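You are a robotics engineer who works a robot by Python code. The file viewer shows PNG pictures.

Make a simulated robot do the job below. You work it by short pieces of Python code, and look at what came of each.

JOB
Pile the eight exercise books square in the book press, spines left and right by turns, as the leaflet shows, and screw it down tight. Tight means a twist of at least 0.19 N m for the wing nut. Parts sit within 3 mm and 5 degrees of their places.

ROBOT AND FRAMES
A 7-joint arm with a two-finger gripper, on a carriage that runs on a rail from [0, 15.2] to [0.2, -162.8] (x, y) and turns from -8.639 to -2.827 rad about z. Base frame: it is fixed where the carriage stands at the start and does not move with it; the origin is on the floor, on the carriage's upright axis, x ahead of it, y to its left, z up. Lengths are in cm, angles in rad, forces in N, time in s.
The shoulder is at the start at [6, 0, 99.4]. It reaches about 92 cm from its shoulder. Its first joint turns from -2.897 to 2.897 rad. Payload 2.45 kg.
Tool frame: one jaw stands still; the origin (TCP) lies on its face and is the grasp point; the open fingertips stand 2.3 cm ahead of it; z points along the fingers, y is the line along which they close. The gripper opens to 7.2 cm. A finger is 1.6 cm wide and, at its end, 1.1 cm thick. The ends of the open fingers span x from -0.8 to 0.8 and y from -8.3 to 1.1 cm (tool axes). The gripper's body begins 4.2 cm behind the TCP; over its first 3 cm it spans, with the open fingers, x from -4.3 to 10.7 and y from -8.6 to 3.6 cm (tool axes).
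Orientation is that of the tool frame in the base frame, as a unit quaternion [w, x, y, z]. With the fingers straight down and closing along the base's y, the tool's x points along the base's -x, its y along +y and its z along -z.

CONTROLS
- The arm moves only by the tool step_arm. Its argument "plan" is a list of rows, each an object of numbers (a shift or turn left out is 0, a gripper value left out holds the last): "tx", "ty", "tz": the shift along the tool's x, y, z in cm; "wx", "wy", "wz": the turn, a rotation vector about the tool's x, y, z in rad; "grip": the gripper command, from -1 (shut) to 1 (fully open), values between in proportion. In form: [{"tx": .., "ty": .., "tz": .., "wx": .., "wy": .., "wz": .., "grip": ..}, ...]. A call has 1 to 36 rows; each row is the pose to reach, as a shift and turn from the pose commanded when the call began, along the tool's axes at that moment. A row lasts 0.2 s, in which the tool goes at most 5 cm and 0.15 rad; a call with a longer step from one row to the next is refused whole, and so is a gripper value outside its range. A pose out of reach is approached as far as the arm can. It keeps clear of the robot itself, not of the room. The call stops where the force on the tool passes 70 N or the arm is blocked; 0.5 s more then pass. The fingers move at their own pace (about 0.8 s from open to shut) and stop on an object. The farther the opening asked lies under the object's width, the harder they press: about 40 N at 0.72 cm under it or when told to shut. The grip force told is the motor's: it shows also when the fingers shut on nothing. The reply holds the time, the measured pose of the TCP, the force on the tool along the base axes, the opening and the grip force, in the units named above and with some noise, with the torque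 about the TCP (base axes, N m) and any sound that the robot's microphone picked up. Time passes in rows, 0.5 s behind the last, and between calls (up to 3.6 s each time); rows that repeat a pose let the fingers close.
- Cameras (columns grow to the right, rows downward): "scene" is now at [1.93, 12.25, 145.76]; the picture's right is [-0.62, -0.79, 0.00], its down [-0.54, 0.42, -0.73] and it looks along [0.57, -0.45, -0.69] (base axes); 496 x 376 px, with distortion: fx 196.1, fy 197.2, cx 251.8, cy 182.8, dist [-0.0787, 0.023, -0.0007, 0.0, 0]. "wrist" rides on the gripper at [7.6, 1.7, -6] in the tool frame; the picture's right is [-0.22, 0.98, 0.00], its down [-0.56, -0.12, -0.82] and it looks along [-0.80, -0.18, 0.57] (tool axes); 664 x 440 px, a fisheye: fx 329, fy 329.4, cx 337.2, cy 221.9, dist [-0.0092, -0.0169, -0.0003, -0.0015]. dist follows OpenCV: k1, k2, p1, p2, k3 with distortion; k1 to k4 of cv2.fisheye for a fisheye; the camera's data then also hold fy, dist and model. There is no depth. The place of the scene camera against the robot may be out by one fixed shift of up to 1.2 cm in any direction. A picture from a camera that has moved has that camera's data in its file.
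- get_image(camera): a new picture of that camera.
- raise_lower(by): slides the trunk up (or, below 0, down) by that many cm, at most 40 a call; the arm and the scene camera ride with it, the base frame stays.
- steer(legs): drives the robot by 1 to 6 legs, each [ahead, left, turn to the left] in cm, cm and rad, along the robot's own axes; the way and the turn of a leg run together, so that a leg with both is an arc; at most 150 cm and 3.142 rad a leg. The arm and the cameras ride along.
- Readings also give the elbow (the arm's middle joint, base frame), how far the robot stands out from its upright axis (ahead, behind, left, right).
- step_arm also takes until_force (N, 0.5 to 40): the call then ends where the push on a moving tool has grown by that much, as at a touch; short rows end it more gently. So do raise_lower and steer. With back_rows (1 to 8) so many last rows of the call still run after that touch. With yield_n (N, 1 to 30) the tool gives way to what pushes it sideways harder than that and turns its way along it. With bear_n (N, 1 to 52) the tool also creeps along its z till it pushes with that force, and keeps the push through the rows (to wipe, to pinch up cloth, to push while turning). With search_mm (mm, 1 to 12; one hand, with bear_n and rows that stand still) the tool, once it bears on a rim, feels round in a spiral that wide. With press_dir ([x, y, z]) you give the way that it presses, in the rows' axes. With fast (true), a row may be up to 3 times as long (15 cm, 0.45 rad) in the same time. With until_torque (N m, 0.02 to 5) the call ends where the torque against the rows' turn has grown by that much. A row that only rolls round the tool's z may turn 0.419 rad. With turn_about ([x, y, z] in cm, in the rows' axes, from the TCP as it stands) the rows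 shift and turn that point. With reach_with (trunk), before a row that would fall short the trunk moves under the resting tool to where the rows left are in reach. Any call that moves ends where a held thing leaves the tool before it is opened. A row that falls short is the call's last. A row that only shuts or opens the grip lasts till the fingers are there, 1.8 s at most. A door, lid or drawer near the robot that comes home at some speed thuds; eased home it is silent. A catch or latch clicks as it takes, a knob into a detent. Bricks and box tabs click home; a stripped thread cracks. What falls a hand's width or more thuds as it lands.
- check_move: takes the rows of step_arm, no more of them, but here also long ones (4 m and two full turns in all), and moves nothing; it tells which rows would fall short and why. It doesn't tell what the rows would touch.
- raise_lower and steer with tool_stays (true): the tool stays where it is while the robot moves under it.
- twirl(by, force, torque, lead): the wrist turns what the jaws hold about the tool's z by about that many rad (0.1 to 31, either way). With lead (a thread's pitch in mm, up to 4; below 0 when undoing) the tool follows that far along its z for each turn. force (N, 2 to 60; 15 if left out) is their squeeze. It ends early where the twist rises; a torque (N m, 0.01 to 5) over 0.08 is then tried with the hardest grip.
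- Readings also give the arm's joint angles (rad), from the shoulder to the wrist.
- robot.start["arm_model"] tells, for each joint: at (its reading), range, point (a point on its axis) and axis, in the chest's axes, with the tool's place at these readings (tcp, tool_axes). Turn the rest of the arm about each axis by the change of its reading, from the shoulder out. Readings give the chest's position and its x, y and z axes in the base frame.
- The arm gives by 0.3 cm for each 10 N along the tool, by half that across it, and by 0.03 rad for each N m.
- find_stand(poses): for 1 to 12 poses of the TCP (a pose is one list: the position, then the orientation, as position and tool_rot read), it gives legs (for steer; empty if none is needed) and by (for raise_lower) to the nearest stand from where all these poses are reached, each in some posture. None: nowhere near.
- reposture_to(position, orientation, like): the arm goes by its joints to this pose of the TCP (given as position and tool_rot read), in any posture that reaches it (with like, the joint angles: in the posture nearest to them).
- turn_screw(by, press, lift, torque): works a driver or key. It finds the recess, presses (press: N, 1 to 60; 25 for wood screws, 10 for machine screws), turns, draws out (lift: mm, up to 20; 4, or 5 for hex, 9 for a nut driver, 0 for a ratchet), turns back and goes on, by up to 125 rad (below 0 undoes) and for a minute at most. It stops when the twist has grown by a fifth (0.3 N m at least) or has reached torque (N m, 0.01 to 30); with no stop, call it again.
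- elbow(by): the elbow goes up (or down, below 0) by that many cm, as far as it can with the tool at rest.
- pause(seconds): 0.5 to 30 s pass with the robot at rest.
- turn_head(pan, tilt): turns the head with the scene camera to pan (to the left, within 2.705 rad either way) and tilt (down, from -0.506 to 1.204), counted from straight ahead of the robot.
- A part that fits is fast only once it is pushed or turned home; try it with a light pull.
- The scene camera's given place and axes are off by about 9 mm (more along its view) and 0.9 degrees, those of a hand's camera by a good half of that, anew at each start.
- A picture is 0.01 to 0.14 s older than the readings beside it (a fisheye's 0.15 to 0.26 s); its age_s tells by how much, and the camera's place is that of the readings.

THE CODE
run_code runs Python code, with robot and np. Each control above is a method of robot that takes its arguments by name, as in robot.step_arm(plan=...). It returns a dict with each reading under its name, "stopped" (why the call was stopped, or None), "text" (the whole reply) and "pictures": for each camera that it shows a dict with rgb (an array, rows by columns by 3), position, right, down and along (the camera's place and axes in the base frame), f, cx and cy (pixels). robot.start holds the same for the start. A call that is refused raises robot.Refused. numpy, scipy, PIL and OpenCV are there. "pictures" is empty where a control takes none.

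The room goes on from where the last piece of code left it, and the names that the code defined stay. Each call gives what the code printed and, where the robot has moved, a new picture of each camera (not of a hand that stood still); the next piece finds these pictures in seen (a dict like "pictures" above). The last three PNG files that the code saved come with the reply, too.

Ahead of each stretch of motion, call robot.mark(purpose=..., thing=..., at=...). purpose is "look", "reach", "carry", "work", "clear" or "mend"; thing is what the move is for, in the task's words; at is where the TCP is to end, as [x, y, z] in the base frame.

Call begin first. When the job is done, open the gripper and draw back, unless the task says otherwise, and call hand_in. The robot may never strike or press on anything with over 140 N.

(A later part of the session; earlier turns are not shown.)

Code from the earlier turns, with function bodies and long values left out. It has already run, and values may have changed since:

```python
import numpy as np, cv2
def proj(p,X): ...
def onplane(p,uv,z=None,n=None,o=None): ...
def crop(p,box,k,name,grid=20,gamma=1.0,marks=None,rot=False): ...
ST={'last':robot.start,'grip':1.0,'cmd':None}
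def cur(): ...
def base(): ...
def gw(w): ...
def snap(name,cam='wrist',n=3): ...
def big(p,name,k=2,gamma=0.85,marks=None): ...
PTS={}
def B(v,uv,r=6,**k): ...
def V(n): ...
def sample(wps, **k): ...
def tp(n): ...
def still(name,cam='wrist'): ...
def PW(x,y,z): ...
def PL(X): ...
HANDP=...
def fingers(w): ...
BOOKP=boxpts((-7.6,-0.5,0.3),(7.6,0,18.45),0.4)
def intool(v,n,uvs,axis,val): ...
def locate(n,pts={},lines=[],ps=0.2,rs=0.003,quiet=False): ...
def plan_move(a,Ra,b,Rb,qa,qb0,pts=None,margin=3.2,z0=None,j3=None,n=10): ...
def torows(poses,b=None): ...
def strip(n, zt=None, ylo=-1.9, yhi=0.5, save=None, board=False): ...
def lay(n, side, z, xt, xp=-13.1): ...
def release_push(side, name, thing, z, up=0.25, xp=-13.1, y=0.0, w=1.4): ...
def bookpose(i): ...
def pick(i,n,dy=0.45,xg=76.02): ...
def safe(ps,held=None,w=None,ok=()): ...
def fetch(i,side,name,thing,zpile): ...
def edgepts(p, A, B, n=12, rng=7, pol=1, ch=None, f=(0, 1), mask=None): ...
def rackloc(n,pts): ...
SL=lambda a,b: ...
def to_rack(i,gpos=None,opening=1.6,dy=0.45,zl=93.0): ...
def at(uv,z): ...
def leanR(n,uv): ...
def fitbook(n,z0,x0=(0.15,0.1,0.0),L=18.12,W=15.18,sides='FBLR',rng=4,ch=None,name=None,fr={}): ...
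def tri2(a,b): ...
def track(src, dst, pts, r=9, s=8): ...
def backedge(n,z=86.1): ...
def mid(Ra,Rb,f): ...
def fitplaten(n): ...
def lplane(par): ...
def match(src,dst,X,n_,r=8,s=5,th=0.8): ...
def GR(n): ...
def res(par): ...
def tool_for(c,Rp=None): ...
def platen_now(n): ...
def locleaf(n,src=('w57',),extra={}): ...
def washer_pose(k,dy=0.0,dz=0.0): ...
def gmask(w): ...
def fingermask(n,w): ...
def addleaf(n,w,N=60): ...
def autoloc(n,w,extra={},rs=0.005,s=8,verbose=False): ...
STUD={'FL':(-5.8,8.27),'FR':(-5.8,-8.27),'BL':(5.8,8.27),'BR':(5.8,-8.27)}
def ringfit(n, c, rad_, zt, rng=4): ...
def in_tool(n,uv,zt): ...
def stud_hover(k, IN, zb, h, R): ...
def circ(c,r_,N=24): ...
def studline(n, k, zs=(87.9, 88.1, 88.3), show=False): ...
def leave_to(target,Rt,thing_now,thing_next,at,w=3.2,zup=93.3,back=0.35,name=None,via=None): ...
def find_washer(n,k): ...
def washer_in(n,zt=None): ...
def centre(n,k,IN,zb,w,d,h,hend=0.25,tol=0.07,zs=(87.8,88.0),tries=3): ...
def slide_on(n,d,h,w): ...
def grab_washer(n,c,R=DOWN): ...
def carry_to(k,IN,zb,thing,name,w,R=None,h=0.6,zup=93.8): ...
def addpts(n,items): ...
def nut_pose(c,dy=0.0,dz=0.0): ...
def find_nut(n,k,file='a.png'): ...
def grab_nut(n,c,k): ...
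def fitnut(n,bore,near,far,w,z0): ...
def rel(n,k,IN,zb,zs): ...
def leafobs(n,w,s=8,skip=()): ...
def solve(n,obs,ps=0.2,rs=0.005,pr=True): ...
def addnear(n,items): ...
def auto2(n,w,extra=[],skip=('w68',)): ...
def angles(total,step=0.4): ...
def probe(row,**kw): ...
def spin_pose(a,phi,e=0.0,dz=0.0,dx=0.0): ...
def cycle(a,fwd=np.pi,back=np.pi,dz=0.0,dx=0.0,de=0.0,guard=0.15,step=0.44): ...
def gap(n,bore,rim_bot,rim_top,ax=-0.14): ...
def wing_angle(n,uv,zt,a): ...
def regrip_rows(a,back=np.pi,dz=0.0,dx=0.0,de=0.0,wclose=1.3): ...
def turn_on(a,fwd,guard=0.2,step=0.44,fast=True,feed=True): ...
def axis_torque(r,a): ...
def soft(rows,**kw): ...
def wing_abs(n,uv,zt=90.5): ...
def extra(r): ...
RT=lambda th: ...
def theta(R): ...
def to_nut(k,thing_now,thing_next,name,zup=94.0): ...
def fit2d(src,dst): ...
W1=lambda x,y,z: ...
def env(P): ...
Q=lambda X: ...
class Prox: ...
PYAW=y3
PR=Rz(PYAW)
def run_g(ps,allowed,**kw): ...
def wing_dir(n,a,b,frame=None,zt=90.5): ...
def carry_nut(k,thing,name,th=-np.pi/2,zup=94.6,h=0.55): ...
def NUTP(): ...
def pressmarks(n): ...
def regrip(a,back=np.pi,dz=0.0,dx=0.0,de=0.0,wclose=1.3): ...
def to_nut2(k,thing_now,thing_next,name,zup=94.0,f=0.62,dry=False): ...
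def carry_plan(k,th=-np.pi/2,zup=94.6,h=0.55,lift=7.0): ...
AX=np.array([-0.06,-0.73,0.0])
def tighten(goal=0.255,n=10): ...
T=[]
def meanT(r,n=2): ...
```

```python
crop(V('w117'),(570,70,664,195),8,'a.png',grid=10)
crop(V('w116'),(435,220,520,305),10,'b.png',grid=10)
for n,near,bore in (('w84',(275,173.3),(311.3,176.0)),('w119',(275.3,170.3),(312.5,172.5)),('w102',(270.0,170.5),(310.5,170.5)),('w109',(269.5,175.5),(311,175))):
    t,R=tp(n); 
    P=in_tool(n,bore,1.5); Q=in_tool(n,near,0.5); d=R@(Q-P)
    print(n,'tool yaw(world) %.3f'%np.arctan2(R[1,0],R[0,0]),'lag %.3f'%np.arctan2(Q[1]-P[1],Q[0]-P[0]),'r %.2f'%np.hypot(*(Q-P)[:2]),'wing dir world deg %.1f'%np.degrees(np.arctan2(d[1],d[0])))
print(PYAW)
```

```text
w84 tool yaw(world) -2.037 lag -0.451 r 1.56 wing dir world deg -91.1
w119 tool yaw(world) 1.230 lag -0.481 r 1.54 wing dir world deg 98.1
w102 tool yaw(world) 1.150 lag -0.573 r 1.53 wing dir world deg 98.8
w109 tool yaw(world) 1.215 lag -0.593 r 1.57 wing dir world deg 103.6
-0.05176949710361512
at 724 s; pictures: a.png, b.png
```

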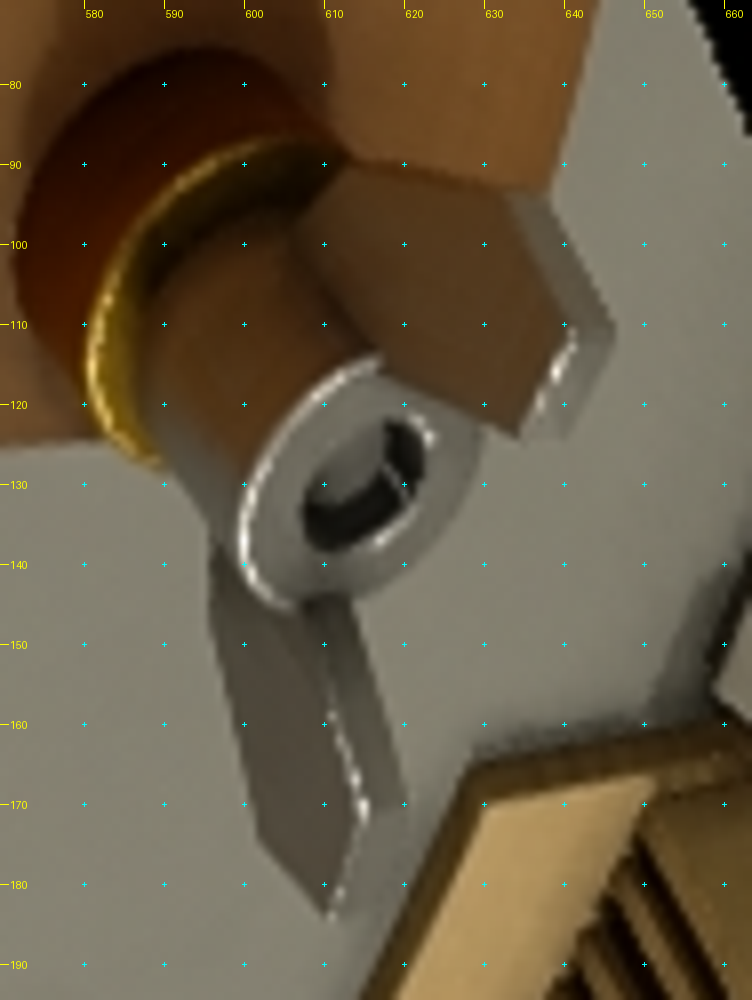

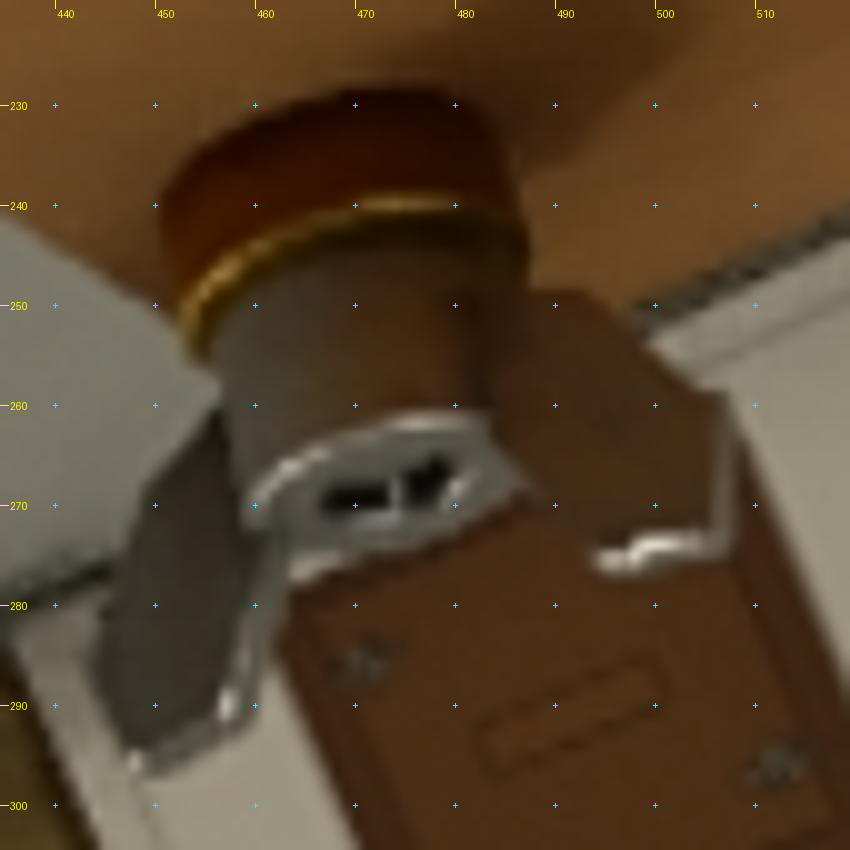

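```python
v=V('w117')
A=onplane(v,np.array([640.2,117.5]),z=90.49).reshape(3); Bq=onplane(v,np.array([615.3,177.0]),z=90.49).reshape(3)
d=A-Bq; print('wing dir world %.1f'%np.degrees(np.arctan2(d[1],d[0])),np.linalg.norm(d))
# platen's right edge in the same picture
E=[onplane(v,np.array(u),z=87.55).reshape(3) for u in ([400,142.5],[570,125.5])]; e=E[1]-E[0]; print('platen edge %.1f'%np.degrees(np.arctan2(e[1],e[0])))
print('then: wing 88.9 with press yaw -2.1 -> %.1f ; now %.1f'%(88.9+2.1,np.degrees(np.arctan2(d[1],d[0]))+2.97))
crop(v,(370,100,664,170),4,'a.png',grid=20,marks=np.array([[400,142.5],[570,125.5]]))
```

```text
wing dir world 87.6 3.1390308730484984
platen edge -4.8
then: wing 88.9 with press yaw -2.1 -> 91.0 ; now 90.6
at 724 s; pictures: a.png
```

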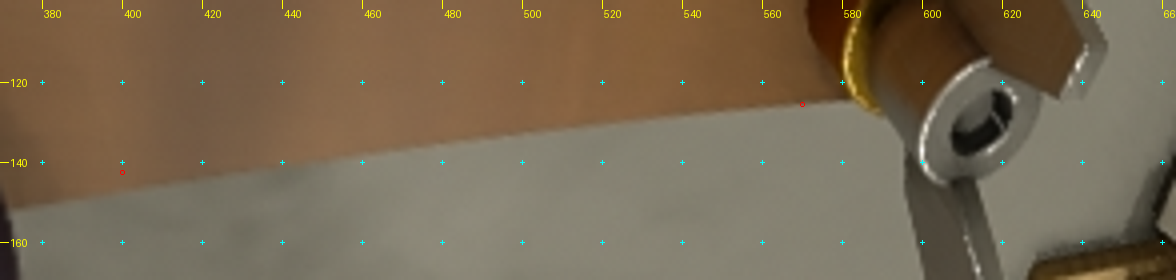

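```python
T=[]
for i in range(6):
    r=robot.pause(seconds=0.5); ST['last']=r; T.append(axis_torque(r,AX))
print(np.round(T,3),np.mean(T))
```

```text
[0.292 0.292 0.235 0.28  0.28  0.242] 0.27003460985051525
at 727 s; pictures: scene, wrist
```

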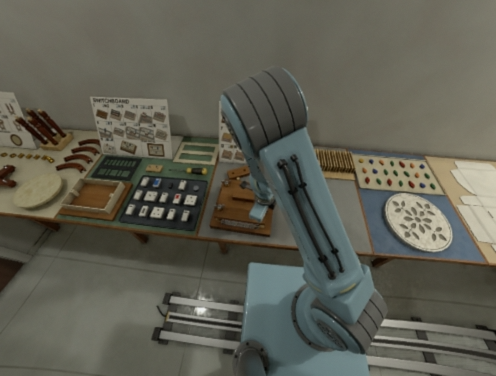

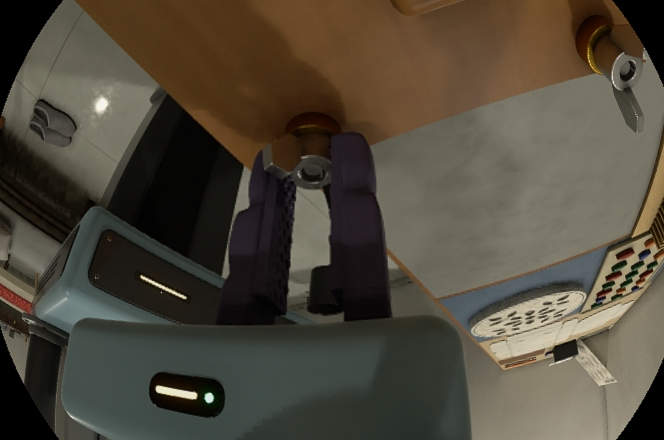

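```python
ONSTUD=['BR','FL','BL','FR']
ST['cmd']=None; b,Rb=base(); yv=Rb[:,1]; G=gw(2.9); t0=theta(Rb)
fin=PW(-19.5,3.0,91.0); Rf=RT(0.0)
u=b+0.5*yv; dirn=fin-u; dirn[2]=0; dirn/=np.linalg.norm(dirn)
pre=[(u+[0,0,0.25],Rb,G),(u+[0,0,1.3],Rb,G),(np.r_[u[:2],93.5],Rb,G),(np.r_[(u+0.4*dirn)[:2],94.5],Rb,G)]
m=u+(fin-u)*0.55; m[2]=95.0
wp=[(m,RT(t0*0.42),1.0,3.0),(fin,Rf,1.0,2.5)]
g0=ST['grip']; ST['grip']=G; ST['cmd']=(pre[-1][0],Rb)
try: ps=pre+sample(wp,w=0.2,ease=1)
finally: ST['grip']=g0; ST['cmd']=None
for q in ps: print(PL(q[0]).round(2),round(theta(q[1]),2),round((q[2]+1)*3.6,2))
safe(ps[1:],None,None,ok=())
print(robot.check_move(plan=torows(ps))['text'])
print({k:round(float(d.min()),1) for k,d in env(np.vstack([fin+HANDP@Rf.T,fin+fingers(7.2)@Rf.T])).items()})
```

```text
[-4.58 -8.59 91.27] 1.86 2.9
[-4.58 -8.59 92.32] 1.86 2.9
[-4.58 -8.59 93.5 ] 1.86 2.9
[-4.9  -8.34 94.5 ] 1.86 2.9
[-5.54 -7.84 94.54] 1.78 7.2
[-6.91 -6.78 94.63] 1.59 7.2
[-8.27 -5.72 94.71] 1.4 7.2
[-9.64 -4.65 94.8 ] 1.21 7.2
[-11.01  -3.59  94.89] 1.03 7.2
[-12.39  -2.52  94.94] 0.84 7.2
[-13.92  -1.33  94.32] 0.65 7.2
[-15.53  -0.08  93.37] 0.46 7.2
[-17.14   1.17  92.41] 0.28 7.2
[-18.74   2.41  91.45] 0.09 7.2
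[-19.5   3.   91. ] -0.0 7.2
14 rows; clearances {('fing', 'fitted'): (1.78, 2)}
every row is in reach
{'table': 11.4, 'base': 11.3, 'pile': 9.7, 'stud': 10.9, 'peg': 25.6, 'leaflet': 45.4, 'wall': 58.7, 'plat': 9.6, 'handle': 14.9, 'fitted': 7.5}
at 727 s; pictures: scene, wrist
```

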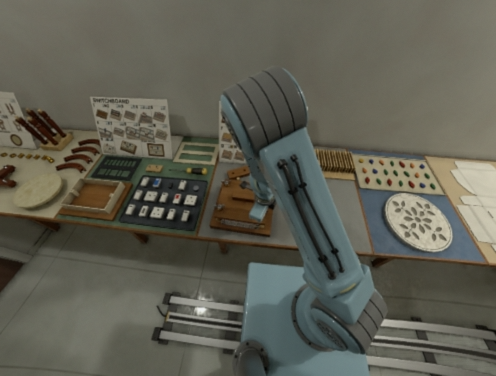

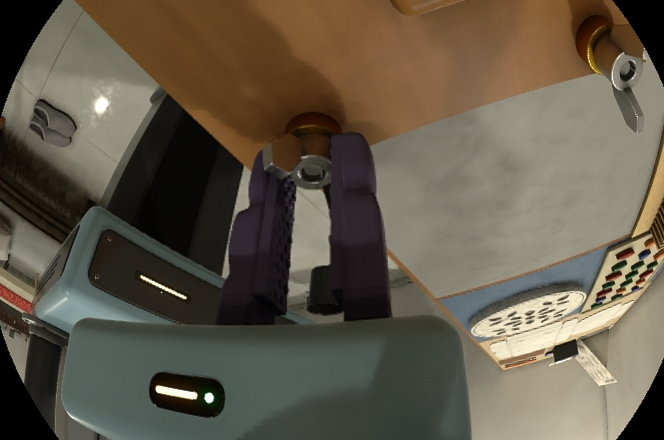

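```python
ps[4]=(ps[4][0],ps[4][1],G)
robot.mark(purpose='clear',thing='fourth wing nut',at=fin.tolist())
r=robot.step_arm(plan=[{'grip':G}]); ST['last']=r; ST['grip']=G; print('opened',r['gripper_width'],r['gripper_force'],r['wrist_force'],r['ft_torque'],extra(r))
assert r['gripper_width']>2.7
r=run_g(ps,[2.9,7.2],fast=True); print(extra(r)); p=still('w120')
v=V('w120'); mk=pressmarks('w120')
big(v,'a.png',k=2,marks=mk)
print(mk.round(1))
```

```text
opened 2.87 0.1 [1.3, -0.8, -0.5] [0.0, -0.02, 0.02] {}
t 731.3 p [24.0, -12.29, 91.02] q [0.0, 0.023, 1.0, 0.001] F [-0.1, 0.3, 0.7] T [0.01, 0.0, 0.0] w 7.15 gf 0.1 J [-1.09  0.61 -0.07  2.37  0.21  0.2   0.78]
  >> joints allow a turn about the tool's z of: [3.491, -5.061]
{}
[[454.9 295.7]
 [231.2 313.5]
 [441.2 336.8]
 [283.2 348.2]
 [273.4 299.5]
 [460.2 281.2]
 [179.3 199.8]
 [491.8 152.6]
 [196.3 274.6]
 [479.3 245.3]
 [282.  339.8]
 [450.4 326.4]]
at 732 s; pictures: scene, wrist, a.png
```

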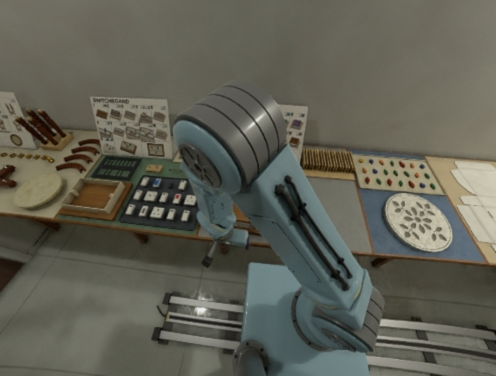

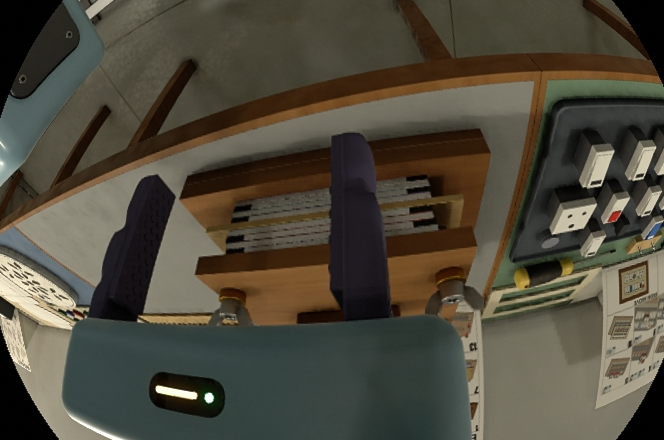

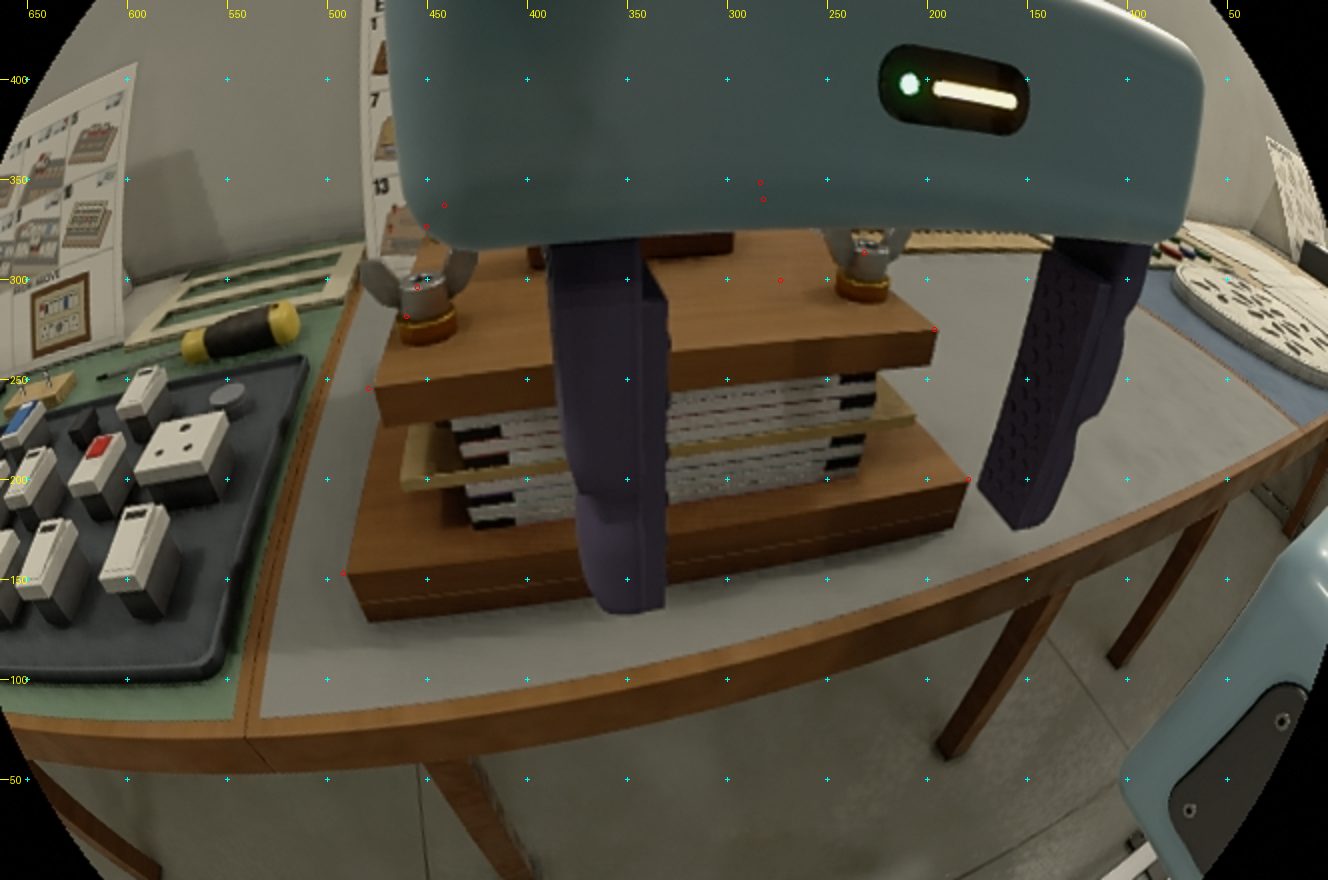

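```python
solve('w120',[(PTS['base_FL'],(489.5,152.5),0.7),(PTS['base_FR'],(179.5,199.3),0.7),(PW(*STUD['FL'],89.49),(452.5,298.5),0.9),(PW(*STUD['FR'],89.49),(230,316),0.95)])
v=V('w120')
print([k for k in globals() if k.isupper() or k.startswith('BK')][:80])
crop(v,(400,160,480,245),11,'a.png',grid=10,gamma=0.7,rot=True)
crop(v,(195,190,275,275),11,'b.png',grid=10,gamma=0.7,rot=True)
```

```text
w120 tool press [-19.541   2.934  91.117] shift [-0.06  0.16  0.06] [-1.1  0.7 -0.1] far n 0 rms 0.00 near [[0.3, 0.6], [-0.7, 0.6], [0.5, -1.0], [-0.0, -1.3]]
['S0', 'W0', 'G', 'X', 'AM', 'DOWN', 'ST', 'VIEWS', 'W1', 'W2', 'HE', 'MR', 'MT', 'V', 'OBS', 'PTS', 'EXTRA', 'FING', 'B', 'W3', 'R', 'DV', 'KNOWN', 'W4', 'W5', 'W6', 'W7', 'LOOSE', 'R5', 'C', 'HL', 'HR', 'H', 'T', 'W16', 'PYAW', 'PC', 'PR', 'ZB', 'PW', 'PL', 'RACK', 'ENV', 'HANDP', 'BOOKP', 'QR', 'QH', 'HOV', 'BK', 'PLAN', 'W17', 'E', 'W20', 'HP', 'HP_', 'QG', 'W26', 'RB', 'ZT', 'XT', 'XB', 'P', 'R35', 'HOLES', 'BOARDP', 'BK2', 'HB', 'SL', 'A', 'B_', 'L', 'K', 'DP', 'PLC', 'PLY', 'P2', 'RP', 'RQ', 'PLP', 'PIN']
at 732 s; pictures: a.png, b.png
```

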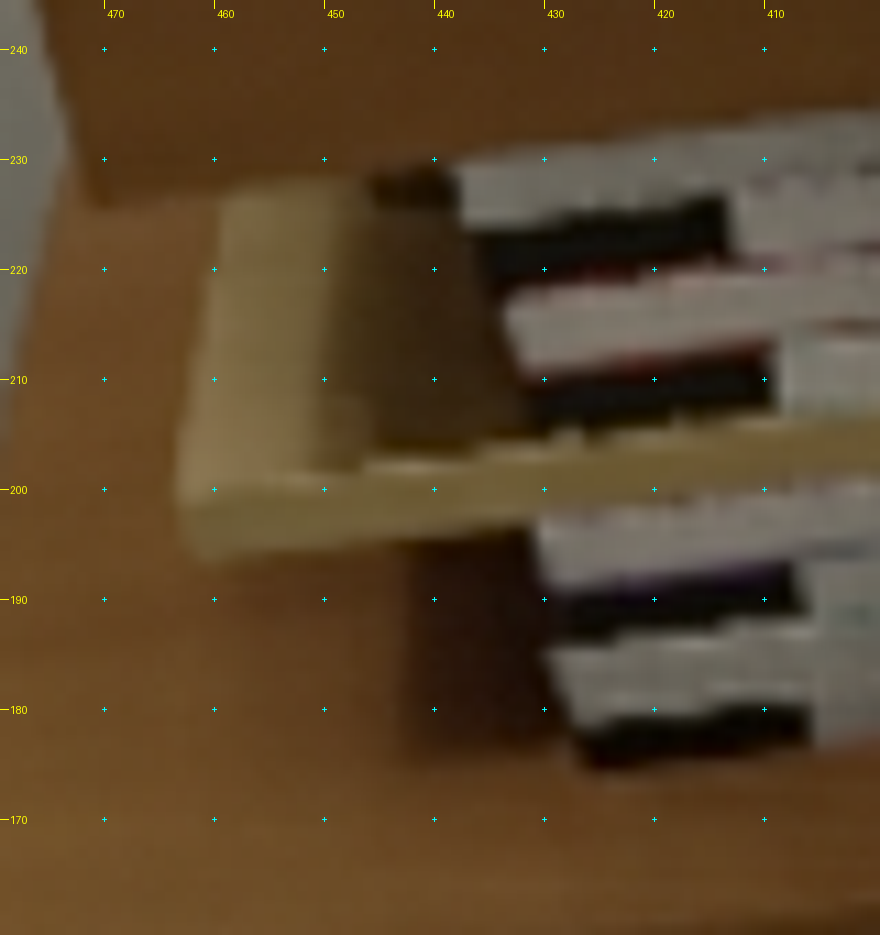

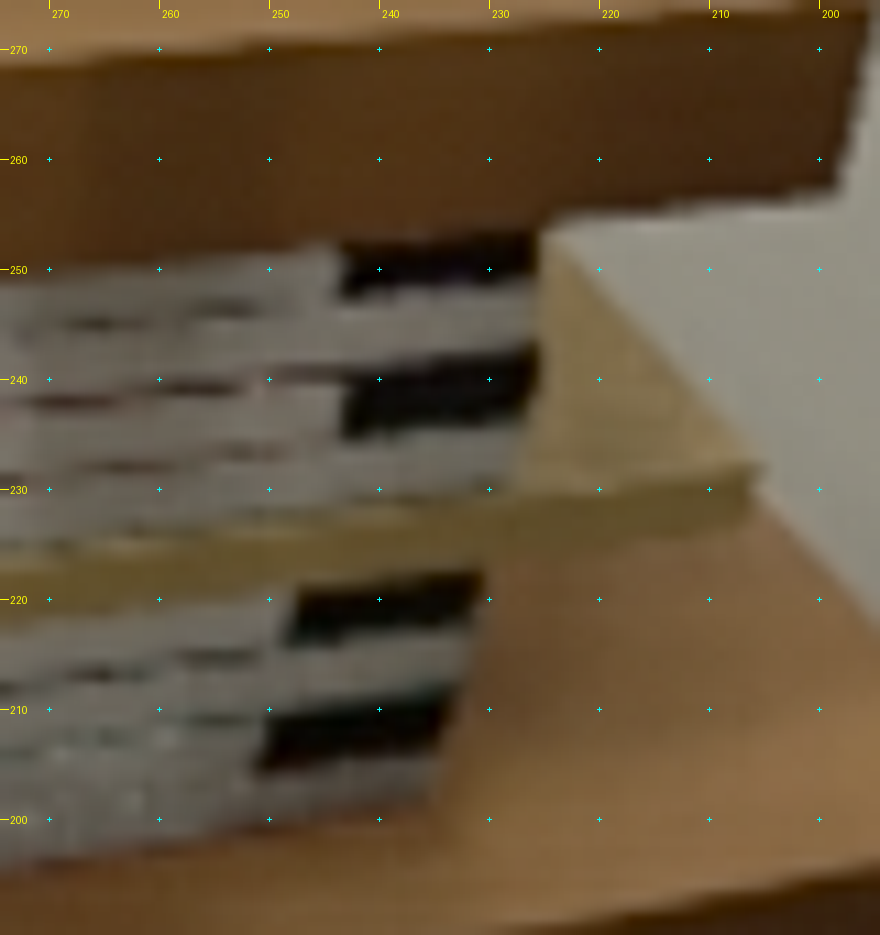

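```python
bl=PL(onplane(v,np.array([426.5,174.3]),z=81.02).reshape(3)); br=PL(onplane(v,np.array([235.0,201.7]),z=81.02).reshape(3)); print('bottom corners',bl.round(2),br.round(2))
xf=(bl[0]+br[0])/2
Lp=[(427,177),(428.7,182.5),(429,188),(430,194),(431,207.5),(433,214),(435.5,221),(437.8,227)]
Rp=[(234.7,204),(233.5,209),(232,214.5),(230.8,220),(227.7,233),(226,239.5),(225.8,245.5),(225.7,251)]
for i,(a,b_) in enumerate(zip(Lp,Rp)):
    A=PL(onplane(v,np.array(a,float),n=PR[:,0],o=PW(xf,0,82)).reshape(3)); Bq=PL(onplane(v,np.array(b_,float),n=PR[:,0],o=PW(xf,0,82)).reshape(3))
    print(i+1,'left y %.2f z %.2f | right y %.2f z %.2f | mid %.2f width %.2f'%(A[1],A[2],Bq[1],Bq[2],(A[1]+Bq[1])/2,A[1]-Bq[1]))
print(BOOKP.min(0),BOOKP.max(0))
s=robot.get_image('scene')
```

```text
bottom corners [-8.97  7.64 81.02] [-8.98 -7.61 81.02]
1 left y 7.62 z 81.29 | right y -7.59 z 81.26 | mid 0.01 width 15.22
2 left y 7.65 z 81.83 | right y -7.60 z 81.76 | mid 0.02 width 15.26
3 left y 7.58 z 82.35 | right y -7.63 z 82.31 | mid -0.03 width 15.21
4 left y 7.55 z 82.89 | right y -7.64 z 82.84 | mid -0.04 width 15.19
5 left y 7.42 z 84.06 | right y -7.67 z 84.05 | mid -0.13 width 15.09
6 left y 7.46 z 84.61 | right y -7.71 z 84.63 | mid -0.12 width 15.17
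7 left y 7.53 z 85.20 | right y -7.62 z 85.17 | mid -0.04 width 15.15
8 left y 7.60 z 85.68 | right y -7.53 z 85.65 | mid 0.03 width 15.13
[-7.6 -0.5  0.3] [ 7.6   0.   18.45]
Traceback (most recent call last):
  File "code243", line 9, in <module>
    s=robot.get_image('scene')
TypeError: Robot.__getattr__.<locals>.call() takes 0 positional arguments but 1 was given
at 732 s; pictures: none, as the robot has not moved
```

Request:
hand_in()

```text
Handed in.
```

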